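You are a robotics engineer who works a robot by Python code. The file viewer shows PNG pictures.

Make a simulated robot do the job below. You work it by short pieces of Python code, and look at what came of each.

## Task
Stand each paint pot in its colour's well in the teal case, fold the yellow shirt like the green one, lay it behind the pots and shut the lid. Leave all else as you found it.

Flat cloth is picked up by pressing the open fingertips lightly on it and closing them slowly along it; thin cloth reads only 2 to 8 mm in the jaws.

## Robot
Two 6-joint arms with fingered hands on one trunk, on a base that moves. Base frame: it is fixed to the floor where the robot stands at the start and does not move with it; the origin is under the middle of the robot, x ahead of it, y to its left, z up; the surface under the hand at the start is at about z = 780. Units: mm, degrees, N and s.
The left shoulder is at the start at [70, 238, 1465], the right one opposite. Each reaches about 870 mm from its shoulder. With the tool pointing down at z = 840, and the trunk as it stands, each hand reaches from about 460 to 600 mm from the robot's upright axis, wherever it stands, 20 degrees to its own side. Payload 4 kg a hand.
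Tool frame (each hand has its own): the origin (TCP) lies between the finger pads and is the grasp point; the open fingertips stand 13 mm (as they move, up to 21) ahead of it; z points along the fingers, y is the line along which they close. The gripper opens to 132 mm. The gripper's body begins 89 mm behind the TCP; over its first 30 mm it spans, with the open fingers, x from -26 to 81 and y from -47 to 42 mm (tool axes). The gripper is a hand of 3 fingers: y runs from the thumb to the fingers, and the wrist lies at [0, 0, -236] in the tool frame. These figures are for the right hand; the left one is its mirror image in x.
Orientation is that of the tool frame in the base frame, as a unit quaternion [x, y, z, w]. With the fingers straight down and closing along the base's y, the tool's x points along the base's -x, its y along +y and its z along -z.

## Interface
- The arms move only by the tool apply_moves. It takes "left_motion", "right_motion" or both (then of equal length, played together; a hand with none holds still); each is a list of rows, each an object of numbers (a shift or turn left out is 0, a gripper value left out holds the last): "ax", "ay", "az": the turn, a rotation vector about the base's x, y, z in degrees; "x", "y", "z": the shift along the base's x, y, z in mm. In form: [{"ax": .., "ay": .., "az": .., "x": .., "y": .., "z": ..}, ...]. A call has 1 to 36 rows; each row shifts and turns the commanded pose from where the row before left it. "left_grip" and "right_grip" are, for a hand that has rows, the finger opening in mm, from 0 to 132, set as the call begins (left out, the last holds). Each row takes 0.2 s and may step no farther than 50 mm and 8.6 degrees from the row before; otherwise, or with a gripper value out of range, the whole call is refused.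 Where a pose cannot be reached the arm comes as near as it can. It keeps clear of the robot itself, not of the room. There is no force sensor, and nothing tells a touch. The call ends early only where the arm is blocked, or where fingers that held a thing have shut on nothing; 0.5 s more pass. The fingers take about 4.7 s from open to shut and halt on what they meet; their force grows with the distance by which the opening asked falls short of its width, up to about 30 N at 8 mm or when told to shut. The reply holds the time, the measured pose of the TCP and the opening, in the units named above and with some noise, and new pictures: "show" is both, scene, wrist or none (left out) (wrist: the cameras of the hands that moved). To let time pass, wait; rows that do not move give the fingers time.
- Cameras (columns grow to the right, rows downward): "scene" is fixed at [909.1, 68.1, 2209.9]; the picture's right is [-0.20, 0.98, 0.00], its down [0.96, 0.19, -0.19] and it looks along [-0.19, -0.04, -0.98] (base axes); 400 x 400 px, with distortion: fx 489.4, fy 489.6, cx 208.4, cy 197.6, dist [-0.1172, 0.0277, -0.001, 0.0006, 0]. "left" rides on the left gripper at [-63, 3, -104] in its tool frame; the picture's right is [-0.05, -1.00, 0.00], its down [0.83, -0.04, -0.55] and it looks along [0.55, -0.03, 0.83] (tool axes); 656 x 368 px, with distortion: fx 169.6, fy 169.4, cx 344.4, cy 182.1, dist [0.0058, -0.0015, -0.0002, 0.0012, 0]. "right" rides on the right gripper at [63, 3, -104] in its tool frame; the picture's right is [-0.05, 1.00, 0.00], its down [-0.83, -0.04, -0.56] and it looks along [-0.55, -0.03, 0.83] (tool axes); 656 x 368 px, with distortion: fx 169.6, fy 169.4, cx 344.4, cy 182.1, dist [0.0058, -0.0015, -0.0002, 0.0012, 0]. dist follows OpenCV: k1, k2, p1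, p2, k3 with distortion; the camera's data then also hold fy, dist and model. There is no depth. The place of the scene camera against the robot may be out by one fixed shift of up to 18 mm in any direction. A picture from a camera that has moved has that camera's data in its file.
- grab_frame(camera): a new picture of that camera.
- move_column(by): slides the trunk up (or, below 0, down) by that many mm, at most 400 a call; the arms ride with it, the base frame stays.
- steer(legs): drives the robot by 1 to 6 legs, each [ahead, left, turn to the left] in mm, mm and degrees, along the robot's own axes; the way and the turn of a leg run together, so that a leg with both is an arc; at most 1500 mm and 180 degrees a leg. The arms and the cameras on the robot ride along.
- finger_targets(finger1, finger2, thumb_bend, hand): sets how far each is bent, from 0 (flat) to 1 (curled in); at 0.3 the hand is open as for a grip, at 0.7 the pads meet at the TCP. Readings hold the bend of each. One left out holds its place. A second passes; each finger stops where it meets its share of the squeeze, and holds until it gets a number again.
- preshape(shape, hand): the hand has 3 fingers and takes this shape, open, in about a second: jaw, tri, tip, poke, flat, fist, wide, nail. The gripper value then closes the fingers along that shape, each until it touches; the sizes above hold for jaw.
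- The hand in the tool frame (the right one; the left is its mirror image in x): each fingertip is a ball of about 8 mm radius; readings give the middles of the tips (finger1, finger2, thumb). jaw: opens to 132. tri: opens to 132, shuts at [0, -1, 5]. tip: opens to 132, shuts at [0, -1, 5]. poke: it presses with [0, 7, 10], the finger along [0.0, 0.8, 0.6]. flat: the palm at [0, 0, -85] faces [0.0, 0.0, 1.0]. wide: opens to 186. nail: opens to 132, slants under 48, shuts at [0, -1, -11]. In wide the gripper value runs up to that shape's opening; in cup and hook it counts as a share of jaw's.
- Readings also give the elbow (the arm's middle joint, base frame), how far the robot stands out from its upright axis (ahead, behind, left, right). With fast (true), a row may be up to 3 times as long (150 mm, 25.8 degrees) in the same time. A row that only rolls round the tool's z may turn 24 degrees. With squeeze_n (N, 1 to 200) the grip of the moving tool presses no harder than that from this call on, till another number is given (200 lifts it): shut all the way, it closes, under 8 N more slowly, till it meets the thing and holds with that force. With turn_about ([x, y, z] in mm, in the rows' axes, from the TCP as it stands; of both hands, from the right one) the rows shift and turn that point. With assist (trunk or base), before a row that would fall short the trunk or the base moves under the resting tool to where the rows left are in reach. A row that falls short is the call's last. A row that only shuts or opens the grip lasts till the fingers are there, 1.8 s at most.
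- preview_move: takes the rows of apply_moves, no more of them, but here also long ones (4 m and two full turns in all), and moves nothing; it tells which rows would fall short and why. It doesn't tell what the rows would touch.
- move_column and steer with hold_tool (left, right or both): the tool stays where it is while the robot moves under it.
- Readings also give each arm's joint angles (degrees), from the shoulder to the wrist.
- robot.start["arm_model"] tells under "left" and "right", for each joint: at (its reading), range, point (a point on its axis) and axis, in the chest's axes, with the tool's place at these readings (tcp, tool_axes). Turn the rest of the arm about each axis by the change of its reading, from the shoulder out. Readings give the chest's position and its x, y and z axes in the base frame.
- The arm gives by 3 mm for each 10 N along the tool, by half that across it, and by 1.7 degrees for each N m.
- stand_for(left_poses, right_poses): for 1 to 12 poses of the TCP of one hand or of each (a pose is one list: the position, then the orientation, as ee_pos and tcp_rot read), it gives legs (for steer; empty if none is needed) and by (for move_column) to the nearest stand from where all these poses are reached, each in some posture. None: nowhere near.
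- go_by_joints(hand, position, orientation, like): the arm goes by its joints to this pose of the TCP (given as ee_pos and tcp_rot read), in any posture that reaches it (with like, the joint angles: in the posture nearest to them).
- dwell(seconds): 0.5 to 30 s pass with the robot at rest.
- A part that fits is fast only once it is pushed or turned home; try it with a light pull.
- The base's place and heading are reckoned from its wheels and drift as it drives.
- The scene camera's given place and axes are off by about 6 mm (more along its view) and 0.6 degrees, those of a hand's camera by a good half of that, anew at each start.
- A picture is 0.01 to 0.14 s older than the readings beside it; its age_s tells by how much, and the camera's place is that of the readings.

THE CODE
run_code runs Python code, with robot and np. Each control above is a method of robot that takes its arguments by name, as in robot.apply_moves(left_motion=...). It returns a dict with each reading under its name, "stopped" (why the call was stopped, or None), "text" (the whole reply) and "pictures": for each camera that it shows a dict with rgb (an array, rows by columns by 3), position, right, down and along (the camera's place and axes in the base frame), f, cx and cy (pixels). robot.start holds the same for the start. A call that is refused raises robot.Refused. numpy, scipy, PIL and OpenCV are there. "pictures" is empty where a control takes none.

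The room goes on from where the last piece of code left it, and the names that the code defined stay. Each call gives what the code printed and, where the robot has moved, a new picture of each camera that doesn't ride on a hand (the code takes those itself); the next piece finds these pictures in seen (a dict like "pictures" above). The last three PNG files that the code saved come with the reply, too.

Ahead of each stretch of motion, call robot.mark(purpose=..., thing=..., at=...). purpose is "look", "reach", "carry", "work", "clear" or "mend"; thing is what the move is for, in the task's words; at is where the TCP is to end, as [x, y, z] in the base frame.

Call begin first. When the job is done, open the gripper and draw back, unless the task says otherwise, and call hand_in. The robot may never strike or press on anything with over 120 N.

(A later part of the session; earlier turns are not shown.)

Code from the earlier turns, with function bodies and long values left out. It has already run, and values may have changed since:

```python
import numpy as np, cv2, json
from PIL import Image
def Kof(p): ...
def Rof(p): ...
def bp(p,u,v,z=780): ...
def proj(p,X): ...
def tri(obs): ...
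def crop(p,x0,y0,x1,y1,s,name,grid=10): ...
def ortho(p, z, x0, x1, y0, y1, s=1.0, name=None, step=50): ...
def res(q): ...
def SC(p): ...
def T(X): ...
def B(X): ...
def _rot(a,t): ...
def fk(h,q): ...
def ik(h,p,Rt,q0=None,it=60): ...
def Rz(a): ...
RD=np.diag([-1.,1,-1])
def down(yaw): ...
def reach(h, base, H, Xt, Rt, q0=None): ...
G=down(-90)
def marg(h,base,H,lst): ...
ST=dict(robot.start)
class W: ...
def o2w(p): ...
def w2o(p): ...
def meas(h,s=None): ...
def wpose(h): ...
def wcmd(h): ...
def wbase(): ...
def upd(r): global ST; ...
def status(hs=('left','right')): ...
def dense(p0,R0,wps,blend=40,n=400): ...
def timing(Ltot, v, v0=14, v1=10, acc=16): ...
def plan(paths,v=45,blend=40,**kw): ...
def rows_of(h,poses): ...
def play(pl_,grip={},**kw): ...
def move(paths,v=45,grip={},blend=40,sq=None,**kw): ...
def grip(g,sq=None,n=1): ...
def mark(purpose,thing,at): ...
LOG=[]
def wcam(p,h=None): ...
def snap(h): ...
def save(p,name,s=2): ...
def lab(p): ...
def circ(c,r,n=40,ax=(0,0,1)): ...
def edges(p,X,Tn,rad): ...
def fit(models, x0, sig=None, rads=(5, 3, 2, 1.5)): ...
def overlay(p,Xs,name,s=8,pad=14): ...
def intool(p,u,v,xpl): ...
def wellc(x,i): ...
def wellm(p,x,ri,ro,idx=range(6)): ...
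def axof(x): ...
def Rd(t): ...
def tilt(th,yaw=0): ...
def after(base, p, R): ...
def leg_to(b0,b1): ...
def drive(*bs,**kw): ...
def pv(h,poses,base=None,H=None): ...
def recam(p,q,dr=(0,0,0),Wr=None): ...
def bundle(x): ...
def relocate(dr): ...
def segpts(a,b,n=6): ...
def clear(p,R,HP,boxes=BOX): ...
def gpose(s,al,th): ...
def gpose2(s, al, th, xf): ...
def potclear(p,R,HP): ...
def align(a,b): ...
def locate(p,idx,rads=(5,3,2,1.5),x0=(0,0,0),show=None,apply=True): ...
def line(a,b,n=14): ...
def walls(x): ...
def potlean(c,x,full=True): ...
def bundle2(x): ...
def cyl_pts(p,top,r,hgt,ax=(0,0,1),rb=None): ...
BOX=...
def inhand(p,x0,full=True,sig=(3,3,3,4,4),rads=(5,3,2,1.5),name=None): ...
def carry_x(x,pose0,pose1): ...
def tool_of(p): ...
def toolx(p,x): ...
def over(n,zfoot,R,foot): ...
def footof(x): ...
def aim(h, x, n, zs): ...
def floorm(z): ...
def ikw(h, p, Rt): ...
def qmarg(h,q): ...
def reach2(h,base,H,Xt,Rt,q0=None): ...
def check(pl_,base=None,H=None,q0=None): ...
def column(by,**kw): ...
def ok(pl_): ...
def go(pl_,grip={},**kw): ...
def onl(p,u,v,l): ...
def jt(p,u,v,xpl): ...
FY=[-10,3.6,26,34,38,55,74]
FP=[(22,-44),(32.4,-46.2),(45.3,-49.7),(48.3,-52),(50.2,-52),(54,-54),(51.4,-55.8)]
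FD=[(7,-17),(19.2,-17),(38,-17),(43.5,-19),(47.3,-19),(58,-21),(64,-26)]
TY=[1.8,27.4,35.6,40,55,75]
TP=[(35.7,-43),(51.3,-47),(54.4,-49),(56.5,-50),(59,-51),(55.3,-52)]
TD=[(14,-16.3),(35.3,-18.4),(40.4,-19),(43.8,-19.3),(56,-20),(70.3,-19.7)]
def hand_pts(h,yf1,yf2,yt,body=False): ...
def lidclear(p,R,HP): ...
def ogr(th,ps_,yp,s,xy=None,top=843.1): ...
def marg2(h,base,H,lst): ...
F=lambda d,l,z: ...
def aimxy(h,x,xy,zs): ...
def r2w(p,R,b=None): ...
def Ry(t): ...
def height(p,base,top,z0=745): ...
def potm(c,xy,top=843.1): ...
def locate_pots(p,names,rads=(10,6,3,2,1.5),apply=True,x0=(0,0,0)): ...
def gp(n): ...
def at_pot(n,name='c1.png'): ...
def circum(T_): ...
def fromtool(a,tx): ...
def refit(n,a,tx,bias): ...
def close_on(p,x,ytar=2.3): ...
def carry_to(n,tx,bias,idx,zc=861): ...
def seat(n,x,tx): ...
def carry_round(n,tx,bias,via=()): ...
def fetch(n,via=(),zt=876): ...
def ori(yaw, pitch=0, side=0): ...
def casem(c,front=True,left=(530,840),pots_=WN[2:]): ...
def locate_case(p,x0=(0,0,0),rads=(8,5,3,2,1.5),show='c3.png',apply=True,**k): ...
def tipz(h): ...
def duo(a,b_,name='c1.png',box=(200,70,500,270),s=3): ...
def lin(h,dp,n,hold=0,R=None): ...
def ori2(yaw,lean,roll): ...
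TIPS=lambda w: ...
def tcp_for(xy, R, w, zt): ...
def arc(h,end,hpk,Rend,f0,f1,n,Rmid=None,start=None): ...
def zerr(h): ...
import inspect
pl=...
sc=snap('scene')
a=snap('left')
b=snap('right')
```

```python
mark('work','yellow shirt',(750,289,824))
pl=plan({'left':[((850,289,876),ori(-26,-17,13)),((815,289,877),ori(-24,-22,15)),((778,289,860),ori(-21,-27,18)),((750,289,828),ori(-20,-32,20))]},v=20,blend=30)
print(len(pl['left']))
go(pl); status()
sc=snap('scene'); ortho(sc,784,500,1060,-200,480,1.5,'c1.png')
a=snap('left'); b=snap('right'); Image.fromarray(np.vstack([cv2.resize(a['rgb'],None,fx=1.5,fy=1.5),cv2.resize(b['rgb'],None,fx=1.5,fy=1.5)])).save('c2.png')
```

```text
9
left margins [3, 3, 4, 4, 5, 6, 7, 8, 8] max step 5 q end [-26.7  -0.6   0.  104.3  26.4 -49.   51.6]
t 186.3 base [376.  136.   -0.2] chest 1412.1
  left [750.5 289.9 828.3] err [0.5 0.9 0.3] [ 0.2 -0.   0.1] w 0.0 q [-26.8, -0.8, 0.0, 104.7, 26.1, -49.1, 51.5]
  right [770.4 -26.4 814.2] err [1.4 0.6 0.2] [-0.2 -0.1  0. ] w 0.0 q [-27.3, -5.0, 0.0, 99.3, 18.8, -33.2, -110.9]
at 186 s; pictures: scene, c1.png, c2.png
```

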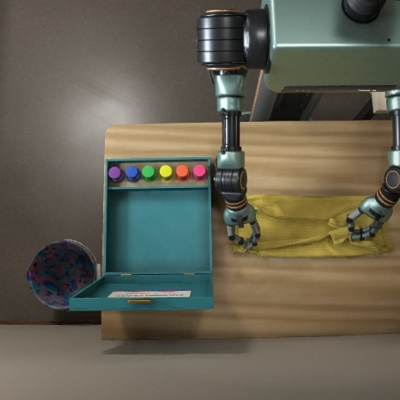

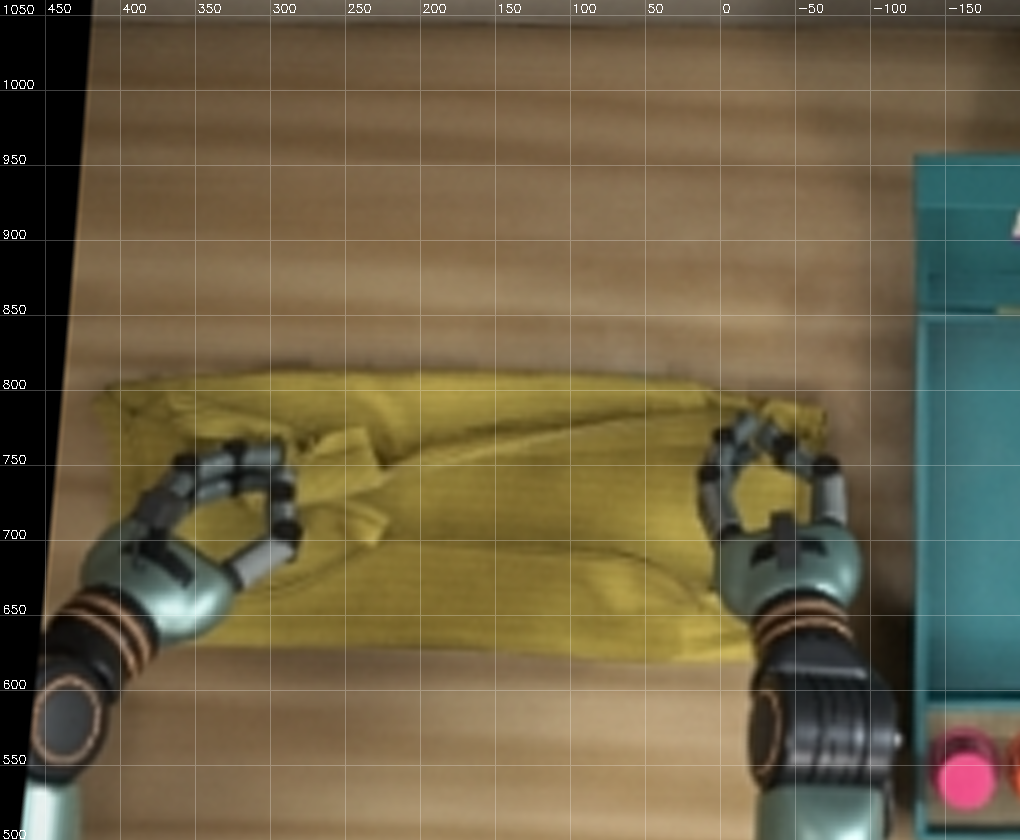

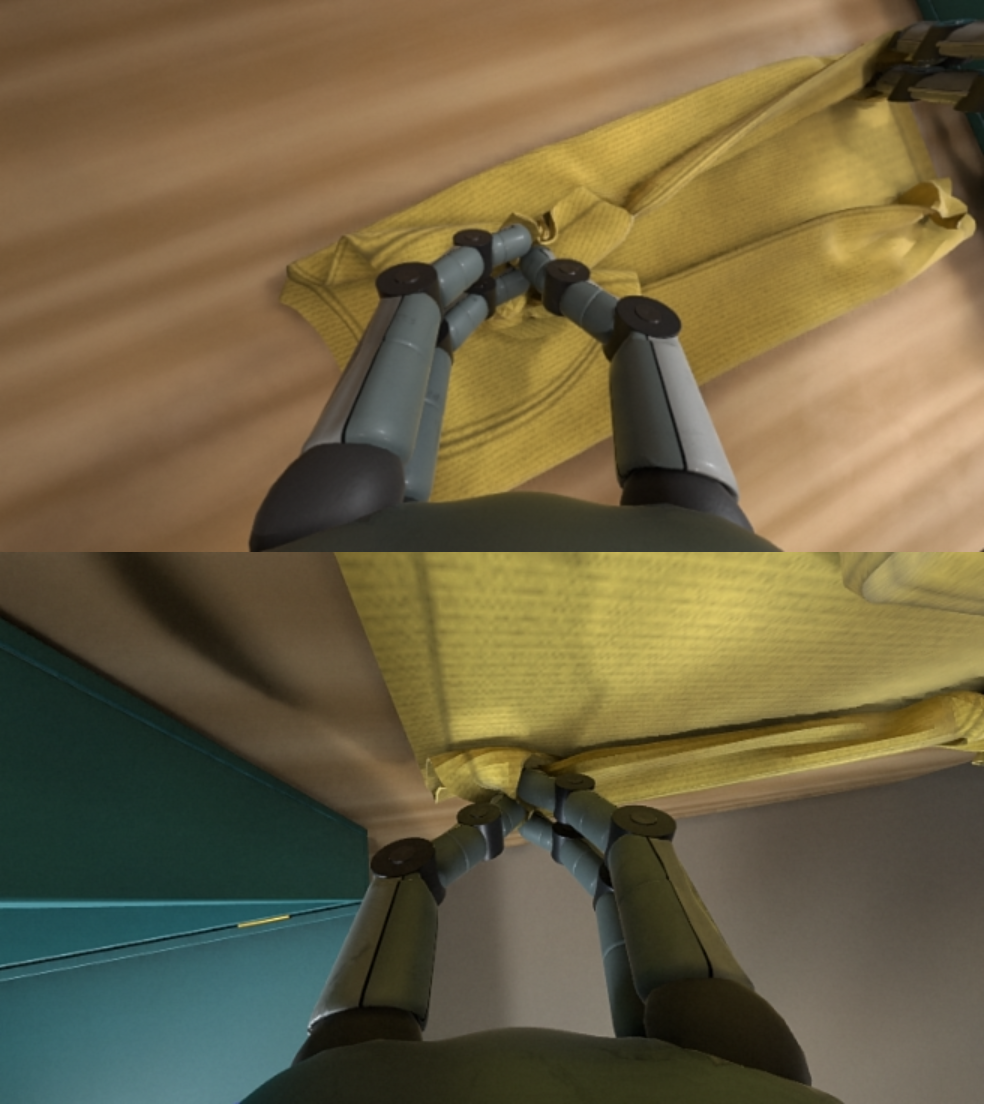

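```python
pl=plan({'left':[((739,289,822),ori(-20,-33,20))]},v=8)
go(pl)
mark('clear','yellow shirt',(715,295,885))
grip({'left':34,'right':34},n=1)
pl=plan({'left':[((728,292,845),ori(-22,-31,22)),((712,285,885),ori(-30,-26,27))],
         'right':[((757,-29,838),ori(-2,-38,-14)),((750,-22,880),ori(-12,-30,-20))]},v=25,blend=20)
go(pl); status()
sc=snap('scene'); ortho(sc,784,500,1060,-200,480,1.5,'c1.png')
a=snap('left'); b=snap('right'); Image.fromarray(np.vstack([cv2.resize(a['rgb'],None,fx=1.5,fy=1.5),cv2.resize(b['rgb'],None,fx=1.5,fy=1.5)])).save('c2.png')
```

```text
left margins [8, 8] max step 1 q end [-28.7  -0.6   0.  103.9  27.8 -46.   49.5]
left margins [9, 11, 12, 13, 14, 15] max step 3 q end [-31.4   5.6   0.  117.7  34.1 -62.4  48.2]
right margins [5, 6, 6, 7, 8, 9] max step 6 q end [-27.5  -0.    0.  115.2  23.3 -60.1 -90.4]
t 191.0 base [376.  136.   -0.2] chest 1412.1
  left [713.  285.8 884.8] err [ 1.   0.8 -0.2] [ 0.1  0.1 -0. ] w 34.7 q [-31.3, 5.5, 0.0, 117.9, 33.9, -62.6, 48.1]
  right [751.3 -21.4 880.4] err [1.3 0.6 0.4] [ 0.  -0.  -0.1] w 33.7 q [-27.6, 0.1, 0.0, 115.5, 23.3, -60.0, -90.1]
at 191 s; pictures: scene, c1.png, c2.png
```

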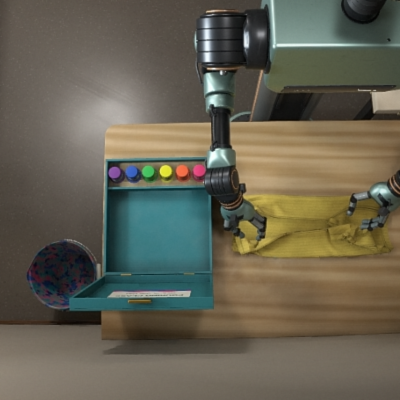

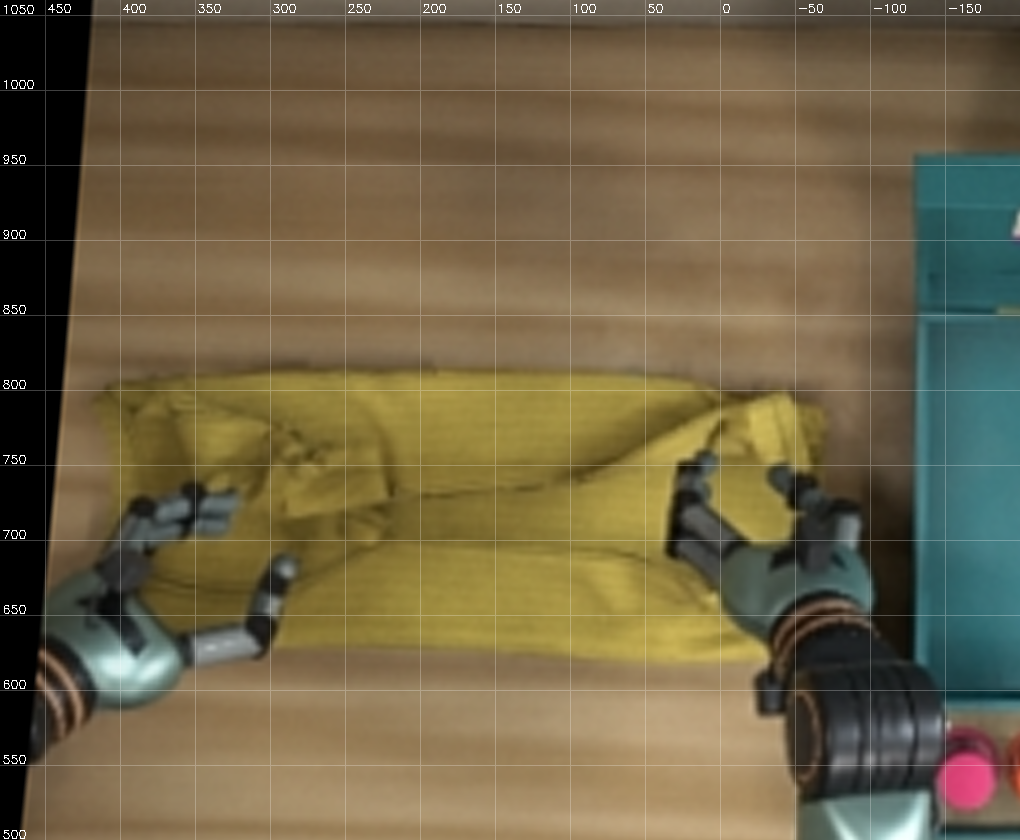

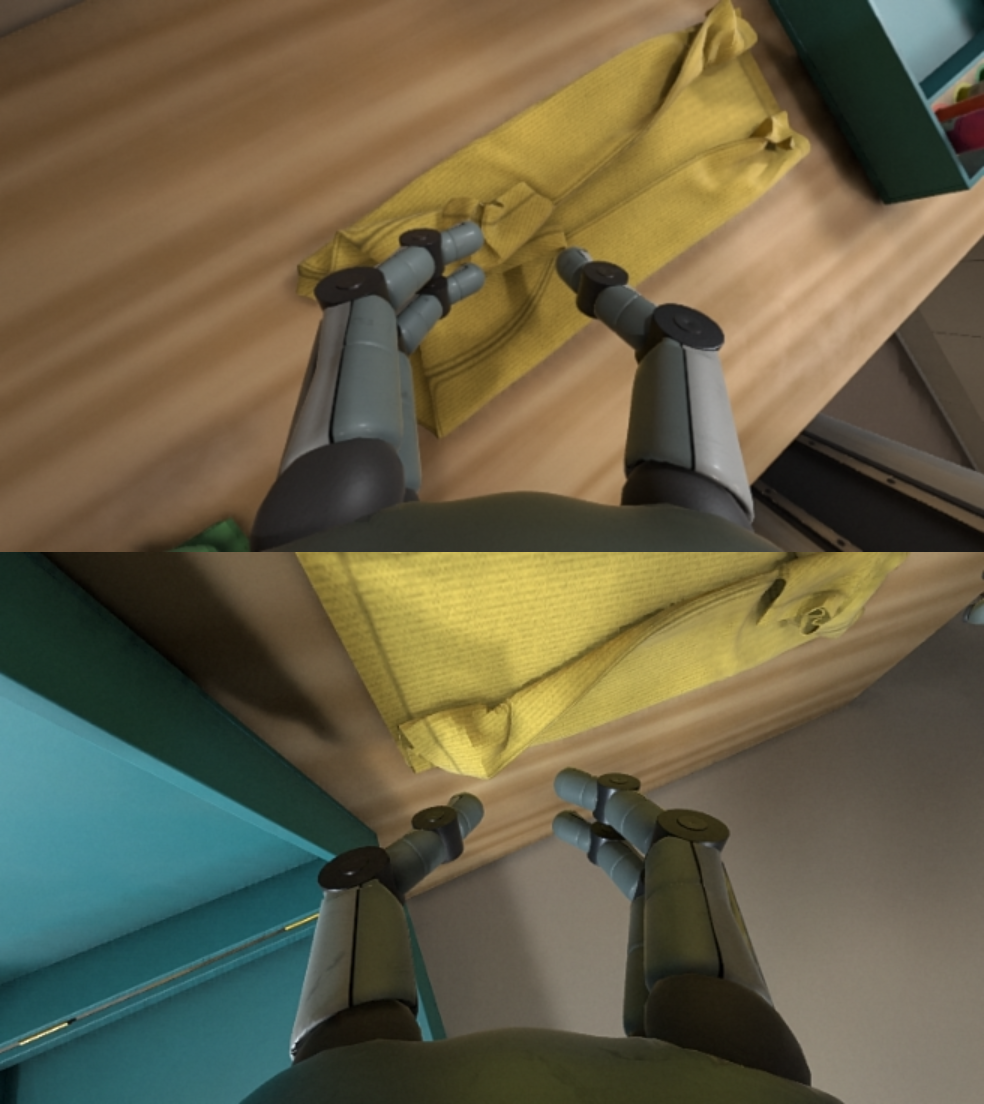

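```python
A1,B1,S1=a,b,sc
crop(a,430,0,570,130,7,'c1.png'); crop(b,230,50,400,180,6,'c2.png'); crop(sc,205,180,275,270,11,'c3.png')
m=robot.start['arm_model']
for h in ('left','right'):
    print(h,[(j.get('range')) for j in m[h]['joints']] if isinstance(m[h],dict) and 'joints' in m[h] else m[h])
print(BOX); print({k:v for k,v in ST.items() if 'stand' in k or 'out' in k or 'column' in k})
```

```text
left {'at': [37.31, -5.55, 0.0, 77.97, -5.04, -115.26, 90.71], 'range': [[-66.0, 170.0], [-9.0, 147.0], [0.0, 0.0], [2.0, 144.0], [-164.0, 164.0], [-115.0, 115.0], [-172.0, 172.0]], 'point': [[66.1, 167.8, 0.6], [66.1, 237.6, 0.6], [124.3, 228.3, -75.3], [283.9, 206.6, -234.4], [387.8, 201.7, -217.9], [581.4, 197.4, -125.6], [581.6, 197.5, -180.6]], 'axis': [[0.0, -1.0, -0.0001], [0.7938, 0.0, 0.6082], [0.0, 0.0, 0.0], [-0.0588, -0.9953, 0.0767], [-0.9025, 0.0202, -0.4302], [-0.0211, -0.9998, -0.0027], [-0.0038, -0.0026, 1.0]], 'slides': [False, False, False, False, False, False, False], 'tcp': [582.3, 198.0, -361.9], 'tool_axes': [[-1.0, 0.0087, -0.0038], [0.0087, 1.0, 0.0026], [0.0038, 0.0026, -1.0]]}
right {'at': [6.35, -8.66, 0.0, 102.02, -9.08, -108.14, -91.89], 'range': [[-66.0, 170.0], [-9.0, 147.0], [0.0, 0.0], [2.0, 144.0], [-164.0, 164.0], [-115.0, 115.0], [-172.0, 172.0]], 'point': [[66.1, -167.9, 0.6], [66.1, -237.7, 0.6], [76.9, -223.3, -93.8], [131.7, -189.5, -310.9], [236.9, -188.2, -307.1], [440.4, -195.0, -239.4], [440.6, -195.0, -294.4]], 'axis': [[0.0, -1.0, -0.0001], [-0.9936, 0.0, -0.1133], [0.0, 0.0, 0.0], [0.0171, -0.9886, -0.1496], [0.9485, -0.0314, 0.3153], [-0.0331, -0.9995, 0.0002], [0.0042, -0.0004, -1.0]], 'slides': [False, False, False, False, False, False, False], 'tcp': [441.4, -195.0, -475.8], 'tool_axes': [[-1.0, 0.0001, -0.0042], [0.0001,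 1.0, -0.0004], [0.0042, -0.0004, -1.0]]}
[((512.4, -442, 780), (519.2, -128.8, 835)), ((512.4, -135.8, 780), (856, -128.8, 835)), ((512.4, -442, 780), (856, -435, 835)), ((596, -442, 780), (602, -129, 825)), ((512.4, -442, 780), (602, -129, 808)), ((849, -442, 780), (856, -129, 835))]
{'stands out': [400.0, 260.0, 320.0, 290.0], "left joints allow a turn about the tool's z of": [220.0, -120.0], 'left hand out of reach, approached as far as the arm can': 'row 6 (row 6: joint 4 at its end (1 is at the shoulder); short by 30.0 mm and 1.0 degrees)', "right joints allow a turn about the tool's z of": [260.0, -80.0]}
at 191 s; pictures: c1.png, c2.png, c3.png
```

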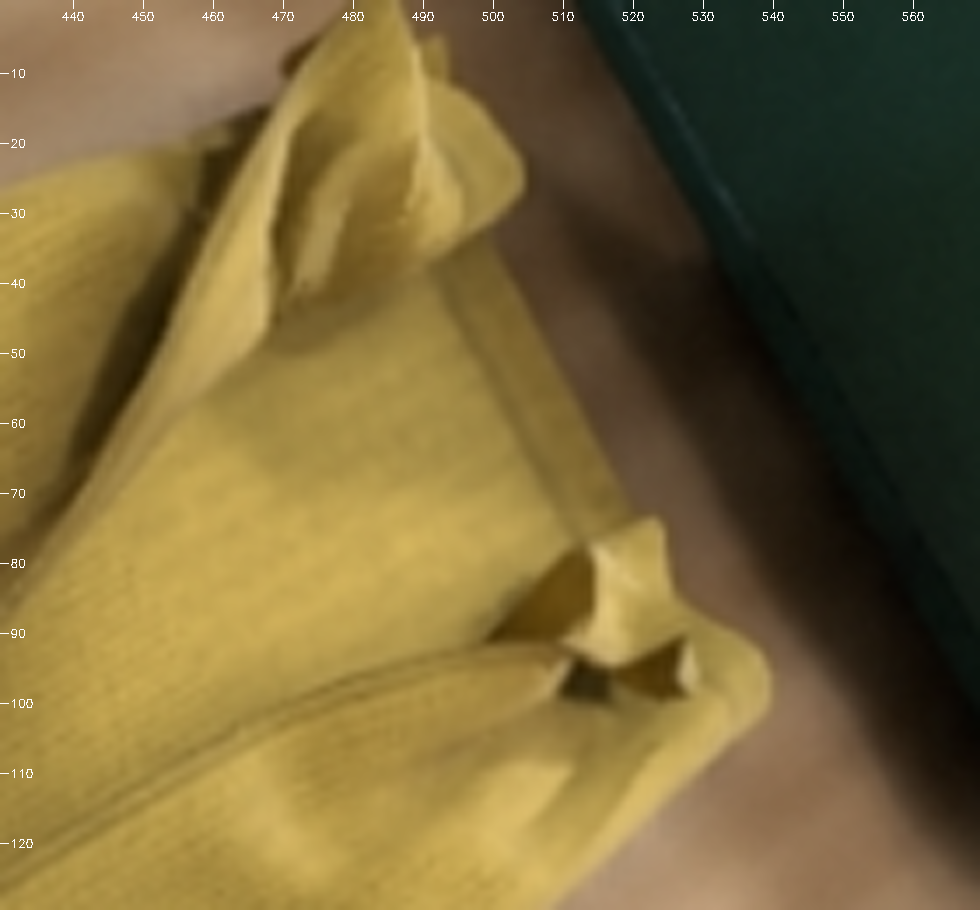

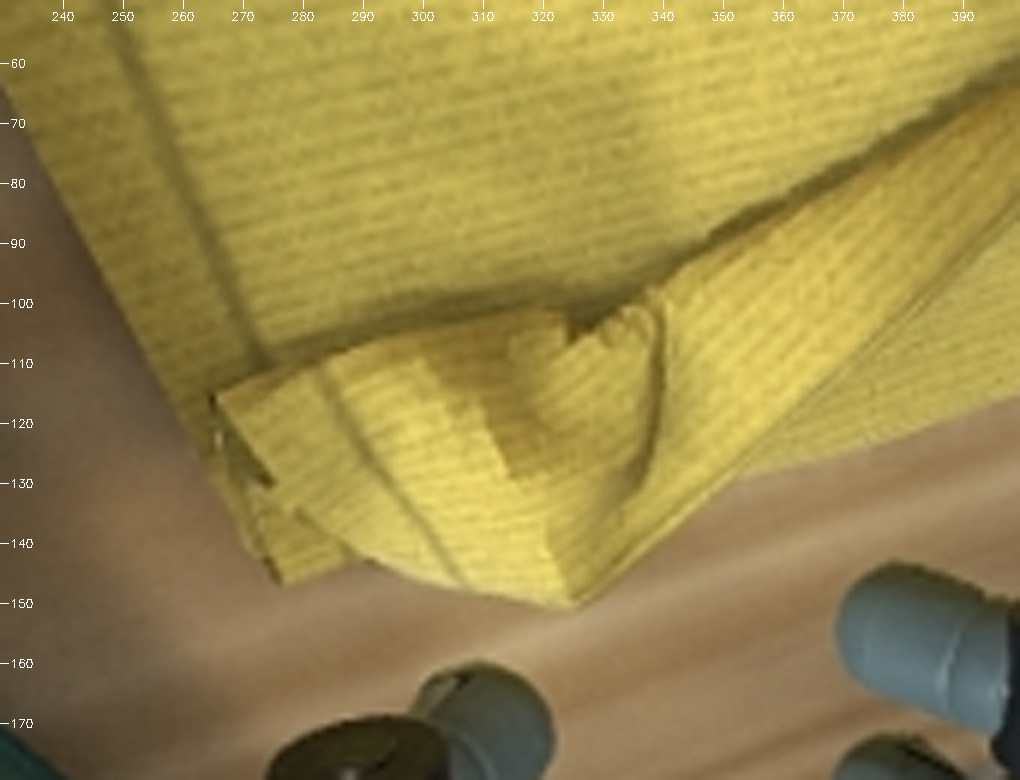

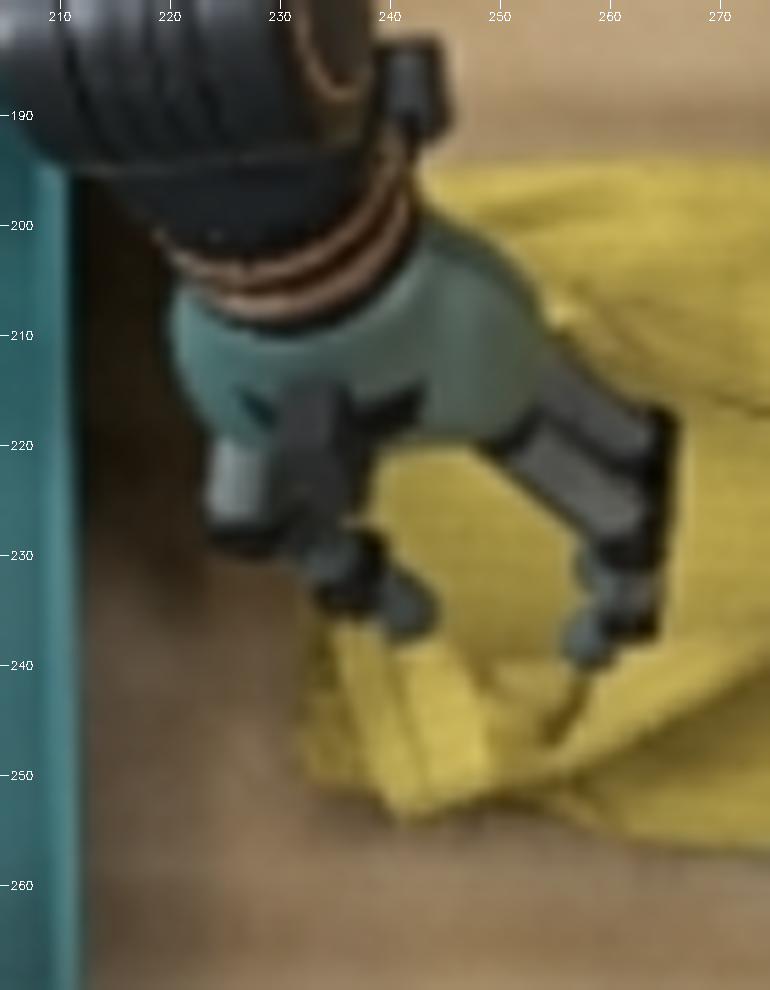

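```python
print('far tab apex',tri([(B1,325,150.5),(S1,248.5,253)]))
print('far Z hem pt',tri([(B1,266,115),(A1,504,25)]))
print('far Z mid',tri([(B1,338,99),(A1,468,45)]))
for n,(u,v) in dict(corner=(277,147),hem1=(230,62),hem2=(258,115),crease=(352,129),crease2=(400,115)).items(): print(n,bp(B1,u,v,786).round(1))
for n,(u,v) in dict(nearc=(539,98),nearcr=(510,129),hem=(519,72),hem2=(500,36)).items(): print(n,bp(A1,u,v,788).round(1))
ortho(A1,790,580,860,-120,160,3.5,'c1.png',step=20); ortho(B1,790,580,860,-120,160,3.5,'c2.png',step=20)
def ymin(h,x,dz,mg=1.5):
    sg=1 if h=='left' else -1;lo,hi=100,260
    for k in range(9):
        y=(lo+hi)/2;qs,e=ikw(h,np.array([x-4,sg*y,-dz-236.3]),RD)
        if e>2 or qs[0][3]<15: return np.nan
        if qs[0][1]>-9+mg: hi=y
        else: lo=y
    return hi
print('dz\\x',list(range(200,700,50)))
for dz in range(100,650,50): print(dz,[int(v) if v==v else '-' for v in [ymin('right',x,dz) for x in range(200,700,50)]])
```

```text
far tab apex (array([798.7, -20. , 814.3]), [array([-2.6,  1. ]), array([ 1. , -0.1])])
far Z hem pt (array([749.2, -58. , 796.7]), [array([0.7, 3.2]), array([-0.7,  2.4])])
far Z mid (array([756.5,  11.9, 795.6]), [array([0. , 0.9]), array([-0.1,  0.7])])
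corner [796.  -65.6 786. ]
hem1 [706.8 -62.  786. ]
hem2 [751.  -64.8 786. ]
crease [812.4  30.8 786. ]
crease2 [820.9 107.3 786. ]
nearc [626.  -62.1 788. ]
nearcr [616.9  15.9 788. ]
hem [679.2 -54.8 788. ]
hem2 [742.4 -59.2 788. ]
dz\x [200, 250, 300, 350, 400, 450, 500, 550, 600, 650]
100 ['-', 230, 227, 222, 216, 209, 201, 191, 181, 169]
150 ['-', 228, 225, 220, 214, 207, 198, 189, 178, 166]
200 [228, 225, 221, 216, 210, 203, 195, 185, 174, 162]
250 [224, 221, 217, 212, 206, 199, 190, 180, 169, '-']
300 [219, 215, 211, 206, 200, 193, 184, 175, 163, '-']
350 [212, 209, 205, 200, 194, 186, 177, 167, '-', '-']
400 [205, 201, 197, 192, 185, 178, 169, 158, '-', '-']
450 [196, 193, 188, 183, 176, 168, 159, '-', '-', '-']
500 [186, 183, 178, 173, 165, 157, '-', '-', '-', '-']
550 [175, 171, 166, 160, '-', '-', '-', '-', '-', '-']
600 [161, 157, '-', '-', '-', '-', '-', '-', '-', '-']
at 191 s; pictures: c1.png, c2.png
```

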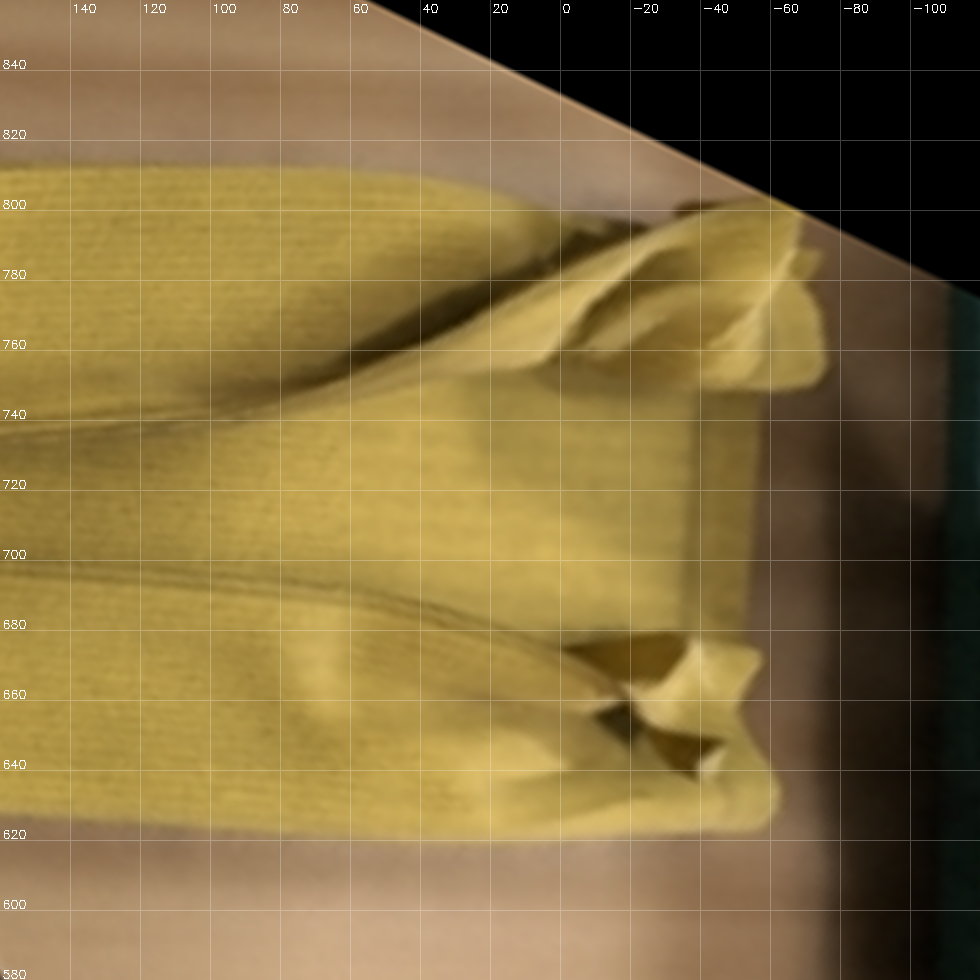

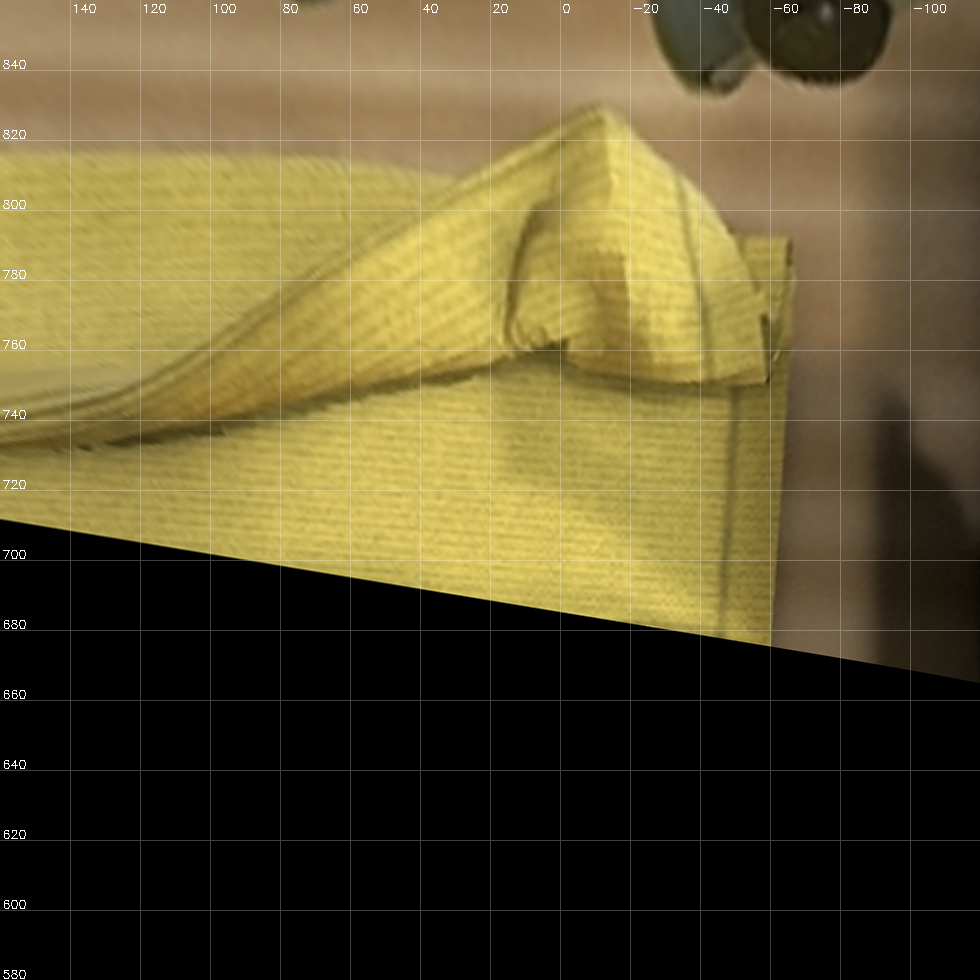

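```python
sc_=[]
for i,p in enumerate(LOG):
    try:
        X=np.array([[580,644,800.]]);Xc=(X-p['position'])@Rof(p)
        if Xc[0,2]<30: continue
        u,v=proj(p,X)[0]
        im=p['rgb'].astype(int);g=((im[...,1]>im[...,0]*1.25)&(im[...,1]>im[...,2]*1.35)&(im[...,1]>40)).sum()
        if 0<u<656 and 0<v<368: sc_.append((g,i,int(u),int(v),int(np.linalg.norm(Xc))))
    except Exception as e: pass
sc_.sort(reverse=True);print(sc_[:10])
ims=[]
for g,i,u,v,dd in sc_[:4]:
    ims.append(cv2.resize(LOG[i]['rgb'],None,fx=1.0,fy=1.0))
Image.fromarray(np.vstack([np.hstack(ims[:2]),np.hstack(ims[2:4])])).save('c1.png')
g,i,u,v,dd=sc_[0];ortho(LOG[i],805,430,730,500,790,3,'c2.png')
```

```text
[(np.int64(6385), 1, 293, 273, 313), (np.int64(5268), 2, 293, 273, 313), (np.int64(5174), 62, 342, 316, 423), (np.int64(4955), 0, 306, 226, 367), (np.int64(4794), 52, 301, 284, 440), (np.int64(3474), 26, 432, 247, 554), (np.int64(1961), 5, 268, 327, 925), (np.int64(1952), 66, 401, 311, 442), (np.int64(1769), 64, 397, 313, 438), (np.int64(1762), 3, 268, 327, 925)]
at 191 s; pictures: c1.png, c2.png
```

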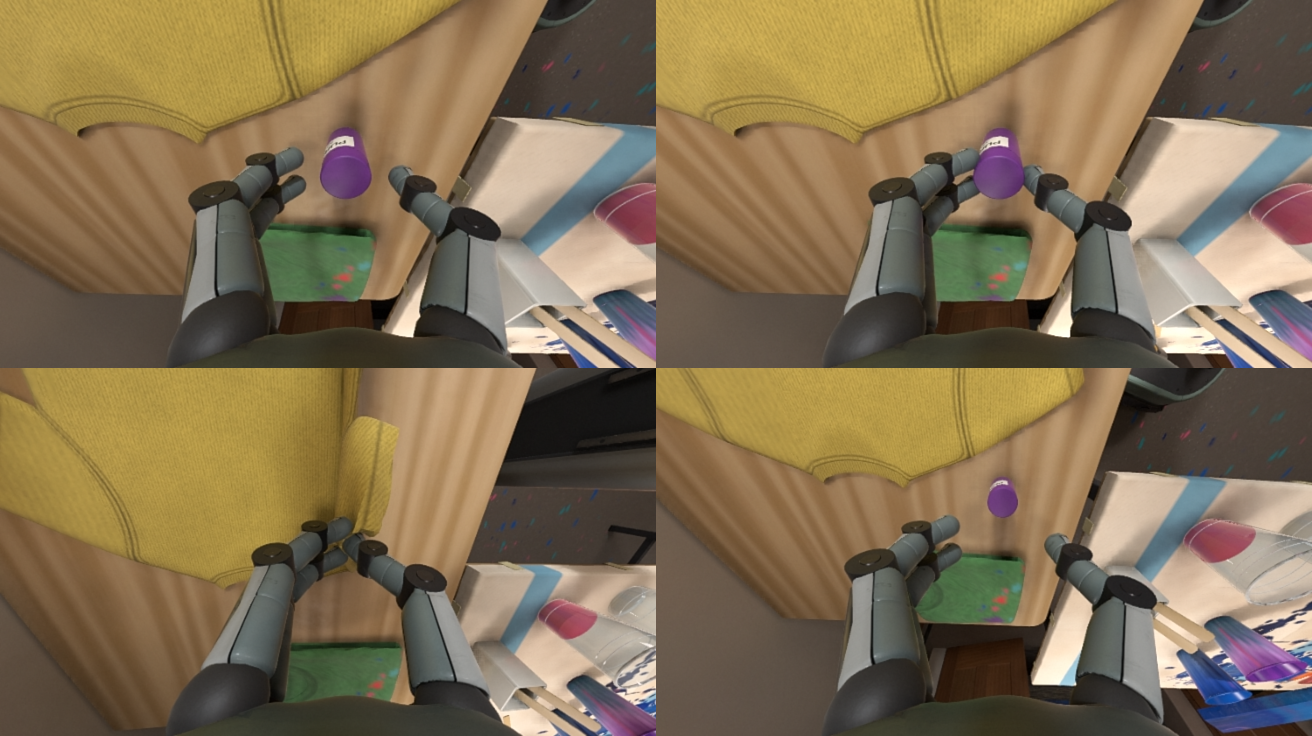

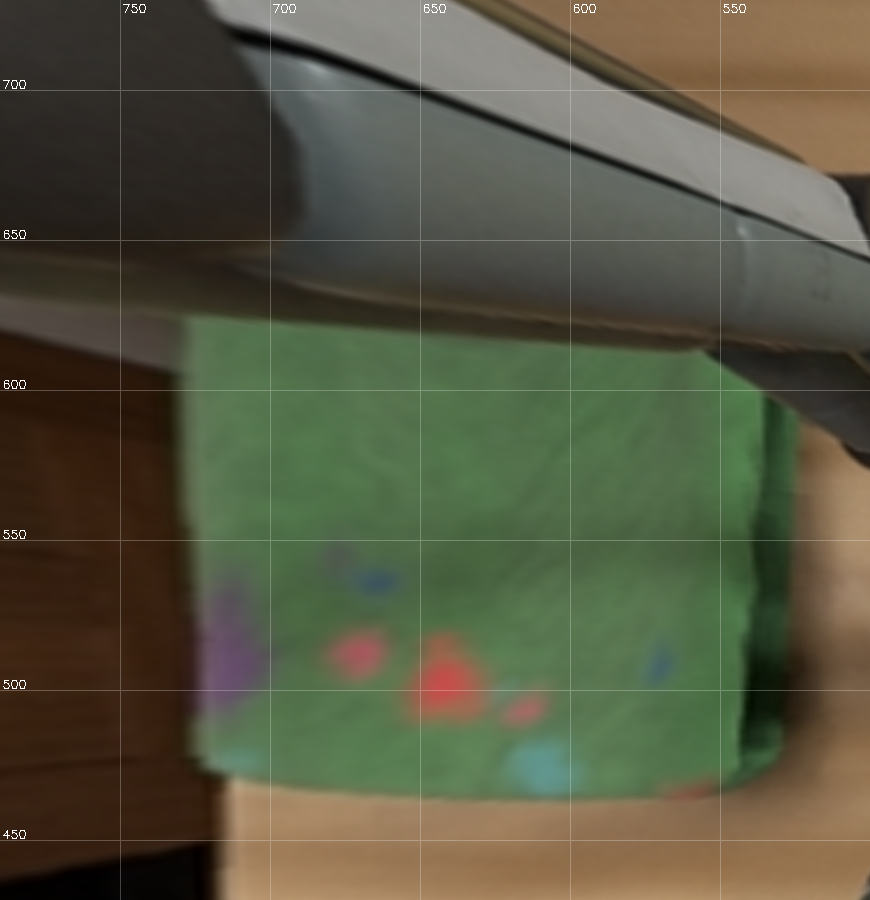

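```python
crop(S1,230,0,400,135,6,'c1.png'); crop(A1,500,170,656,368,5,'c2.png')
print(FY,FP,FD,TY,TP,TD,sep='\n')
def oG(side,pitch=0,yaw=0): return Rz(yaw)@Ry(pitch)@Rd(-side)@G
def minlean(h,base,H,p,pitch,mg=1.5):
    sg=1 if h=='left' else -1
    for s in range(20,86,1):
        if reach2(h,base,H,p,oG(sg*s,pitch))[1]>=mg: return s
    return None
for db,hd,H in [(335,0,1412),(290,0,1412),(290,8,1412),(310,8,1412),(290,12,1412),(335,8,1465)]:
    for y0 in (0,):
        lb=-45-(712-db)*np.tan(np.radians(hd))-y0;bs=(db,lb,hd)
        out=[(minlean('left',bs,H,(633,-45+dy,z),pl_),minlean('right',bs,H,(788,-45+dy,z),pr_)) for dy,z,pl_,pr_ in ((0,797,-18,-2),(-40,960,-5,0),(-25,960,-5,0),(50,825,-10,0),(65,825,-10,0))]
        print(np.round(bs),H,out)
```

```text
[-10, 3.6, 26, 34, 38, 55, 74]
[(22, -44), (32.4, -46.2), (45.3, -49.7), (48.3, -52), (50.2, -52), (54, -54), (51.4, -55.8)]
[(7, -17), (19.2, -17), (38, -17), (43.5, -19), (47.3, -19), (58, -21), (64, -26)]
[1.8, 27.4, 35.6, 40, 55, 75]
[(35.7, -43), (51.3, -47), (54.4, -49), (56.5, -50), (59, -51), (55.3, -52)]
[(14, -16.3), (35.3, -18.4), (40.4, -19), (43.8, -19.3), (56, -20), (70.3, -19.7)]
[335. -45.   0.] 1412 [(53, 46), (83, 42), (73, 46), (40, 64), (36, None)]
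[290. -45.   0.] 1412 [(52, 44), (80, 40), (71, 44), (39, None), (35, None)]
[ 290. -104.    8.] 1412 [(46, 43), (72, 38), (65, 42), (34, 59), (30, None)]
[ 310. -101.    8.] 1412 [(47, 44), (73, 39), (66, 43), (35, 60), (31, 66)]
[ 290. -135.   12.] 1412 [(43, 42), (69, 38), (62, 42), (32, 58), (28, 63)]
[335. -98.   8.] 1465 [(44, 42), (70, 38), (63, 43), (33, 57), (29, None)]
at 191 s; pictures: c1.png, c2.png
```

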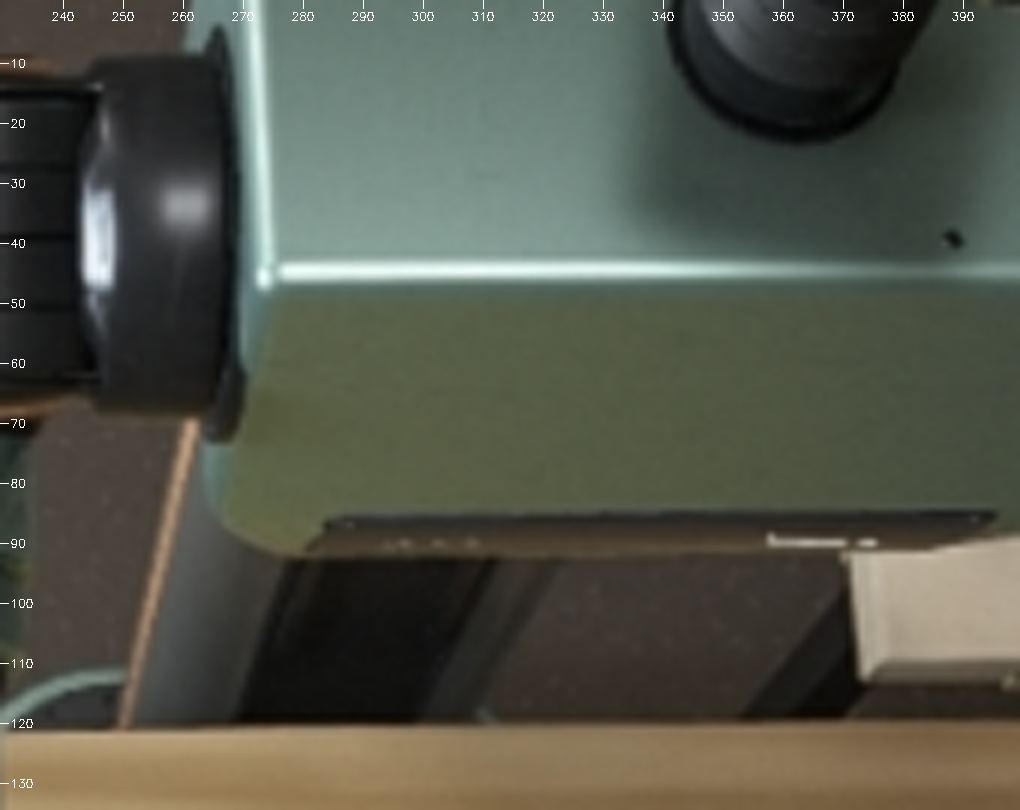

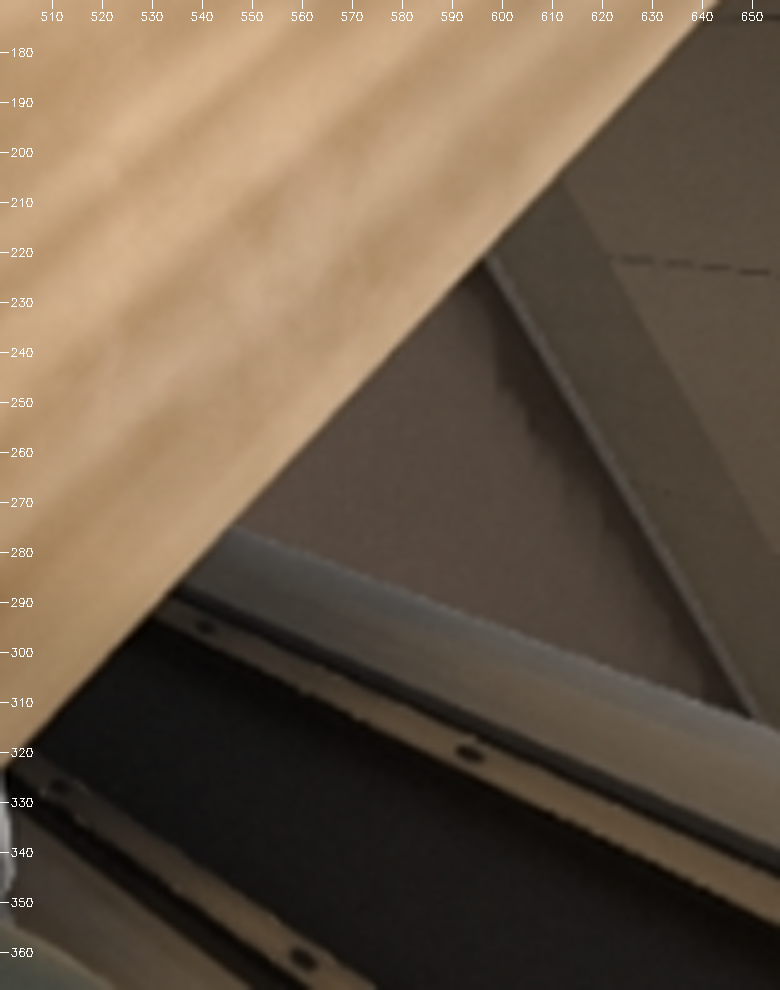

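```python
BH=(315,-108,9)
RL=oG(50,-18);RR=oG(-47,-2)
tL=(np.array([633,-40,858.]),RL);tR=(np.array([784,-48,858.]),RR)
for h,t in (('left',tL),('right',tR)): print(h,reach2(h,BH,1412,*t))
mark('reach','yellow shirt',(784,-48,801))
pl=plan({'left':[after(BH,*tL)],'right':[after(BH,*tR)]},v=45)
print(len(pl['left']));check(pl);print(ok(pl))
HPl=hand_pts('left',25,25,25,True);HPr=hand_pts('right',25,25,25,True)
def handgap(pl,HPl=HPl,HPr=HPr):
    g=[]
    for (p,R),(q,S) in zip(pl['left'],pl['right']):
        X=p+HPl[:,:3]@R.T;Y=q+HPr[:,:3]@S.T
        g.append((np.linalg.norm(X[:,None]-Y[None],axis=2)-HPl[:,3][:,None]-HPr[:,3][None]).min())
    return np.round(g).astype(int).tolist()
def lowest(p,R,HP): return (p[2]+HP[:,:3]@R[2]-HP[:,3]).min()
print(handgap(pl)); print([int(lowest(p,R,HPl)) for p,R in pl['left']],[int(lowest(p,R,HPr)) for p,R in pl['right']])
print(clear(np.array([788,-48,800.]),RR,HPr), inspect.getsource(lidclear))
```

```text
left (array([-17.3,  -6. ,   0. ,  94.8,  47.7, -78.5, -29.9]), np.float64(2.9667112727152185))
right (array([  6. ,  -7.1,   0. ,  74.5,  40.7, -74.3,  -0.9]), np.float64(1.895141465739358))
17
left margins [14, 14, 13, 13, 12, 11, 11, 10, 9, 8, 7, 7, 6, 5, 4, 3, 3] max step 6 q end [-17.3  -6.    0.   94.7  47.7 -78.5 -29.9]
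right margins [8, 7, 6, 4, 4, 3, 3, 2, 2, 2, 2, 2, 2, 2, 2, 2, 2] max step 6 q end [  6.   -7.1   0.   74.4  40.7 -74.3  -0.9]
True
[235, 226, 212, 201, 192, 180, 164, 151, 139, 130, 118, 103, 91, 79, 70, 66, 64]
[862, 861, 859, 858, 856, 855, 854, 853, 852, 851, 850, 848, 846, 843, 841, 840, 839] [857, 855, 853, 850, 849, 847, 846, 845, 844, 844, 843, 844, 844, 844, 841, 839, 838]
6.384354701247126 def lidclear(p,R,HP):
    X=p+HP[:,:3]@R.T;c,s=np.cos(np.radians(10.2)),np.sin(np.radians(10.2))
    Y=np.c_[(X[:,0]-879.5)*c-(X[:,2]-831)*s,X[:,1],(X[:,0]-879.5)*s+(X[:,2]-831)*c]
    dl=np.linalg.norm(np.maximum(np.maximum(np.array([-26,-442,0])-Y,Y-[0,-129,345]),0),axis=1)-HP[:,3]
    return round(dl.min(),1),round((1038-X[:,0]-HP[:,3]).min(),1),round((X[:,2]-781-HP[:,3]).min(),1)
at 191 s; pictures: scene
```

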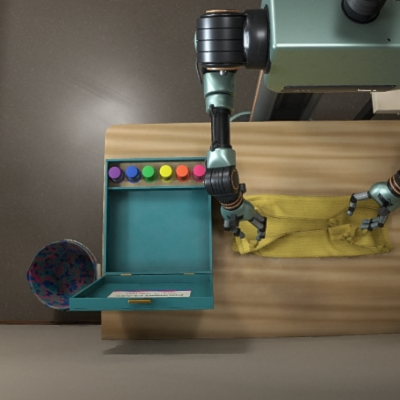

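```python
BH=(315,-104,9)
RL=oG(51,-18);RR=oG(-46,-2)
tL=(np.array([633,-40,860.]),RL);tR=(np.array([784,-46,862.]),RR)
pl=plan({'left':[after(BH,*tL)],'right':[after(BH,*tR)]},v=45)
go(pl)
drive(BH); status()
sc=snap('scene'); ortho(sc,784,500,1060,-300,480,1.3,'c1.png')
a=snap('left'); b=snap('right'); Image.fromarray(np.vstack([cv2.resize(a['rgb'],None,fx=1.5,fy=1.5),cv2.resize(b['rgb'],None,fx=1.5,fy=1.5)])).save('c2.png')
```

```text
left margins [14, 14, 13, 13, 12, 11, 11, 10, 9, 8, 7, 6, 5, 4, 4, 3, 3] max step 6 q end [-17.1  -6.3   0.   94.4  48.3 -78.9 -30.2]
right margins [8, 7, 6, 4, 3, 3, 2, 2, 2, 2, 2, 2, 2, 2, 2, 2, 2] max step 6 q end [  5.6  -7.4   0.   76.1  39.1 -75.3   0.3]
[[-79.3, -234.9, 9.21]] 
t 197.7 base [ 315.7 -102.9    9.2] chest 1412.1
  left [633.5 -39.4 860.4] err [0. 0. 0.] [0. 0. 0.] w 34.7 q [-17.4, -6.4, 0.0, 94.9, 48.2, -79.0, -30.2]
  right [784.4 -46.2 862.1] err [0. 0. 0.] [0. 0. 0.] w 33.7 q [5.2, -7.3, 0.0, 77.1, 38.9, -75.6, 0.5]
at 198 s; pictures: scene, c1.png, c2.png
```

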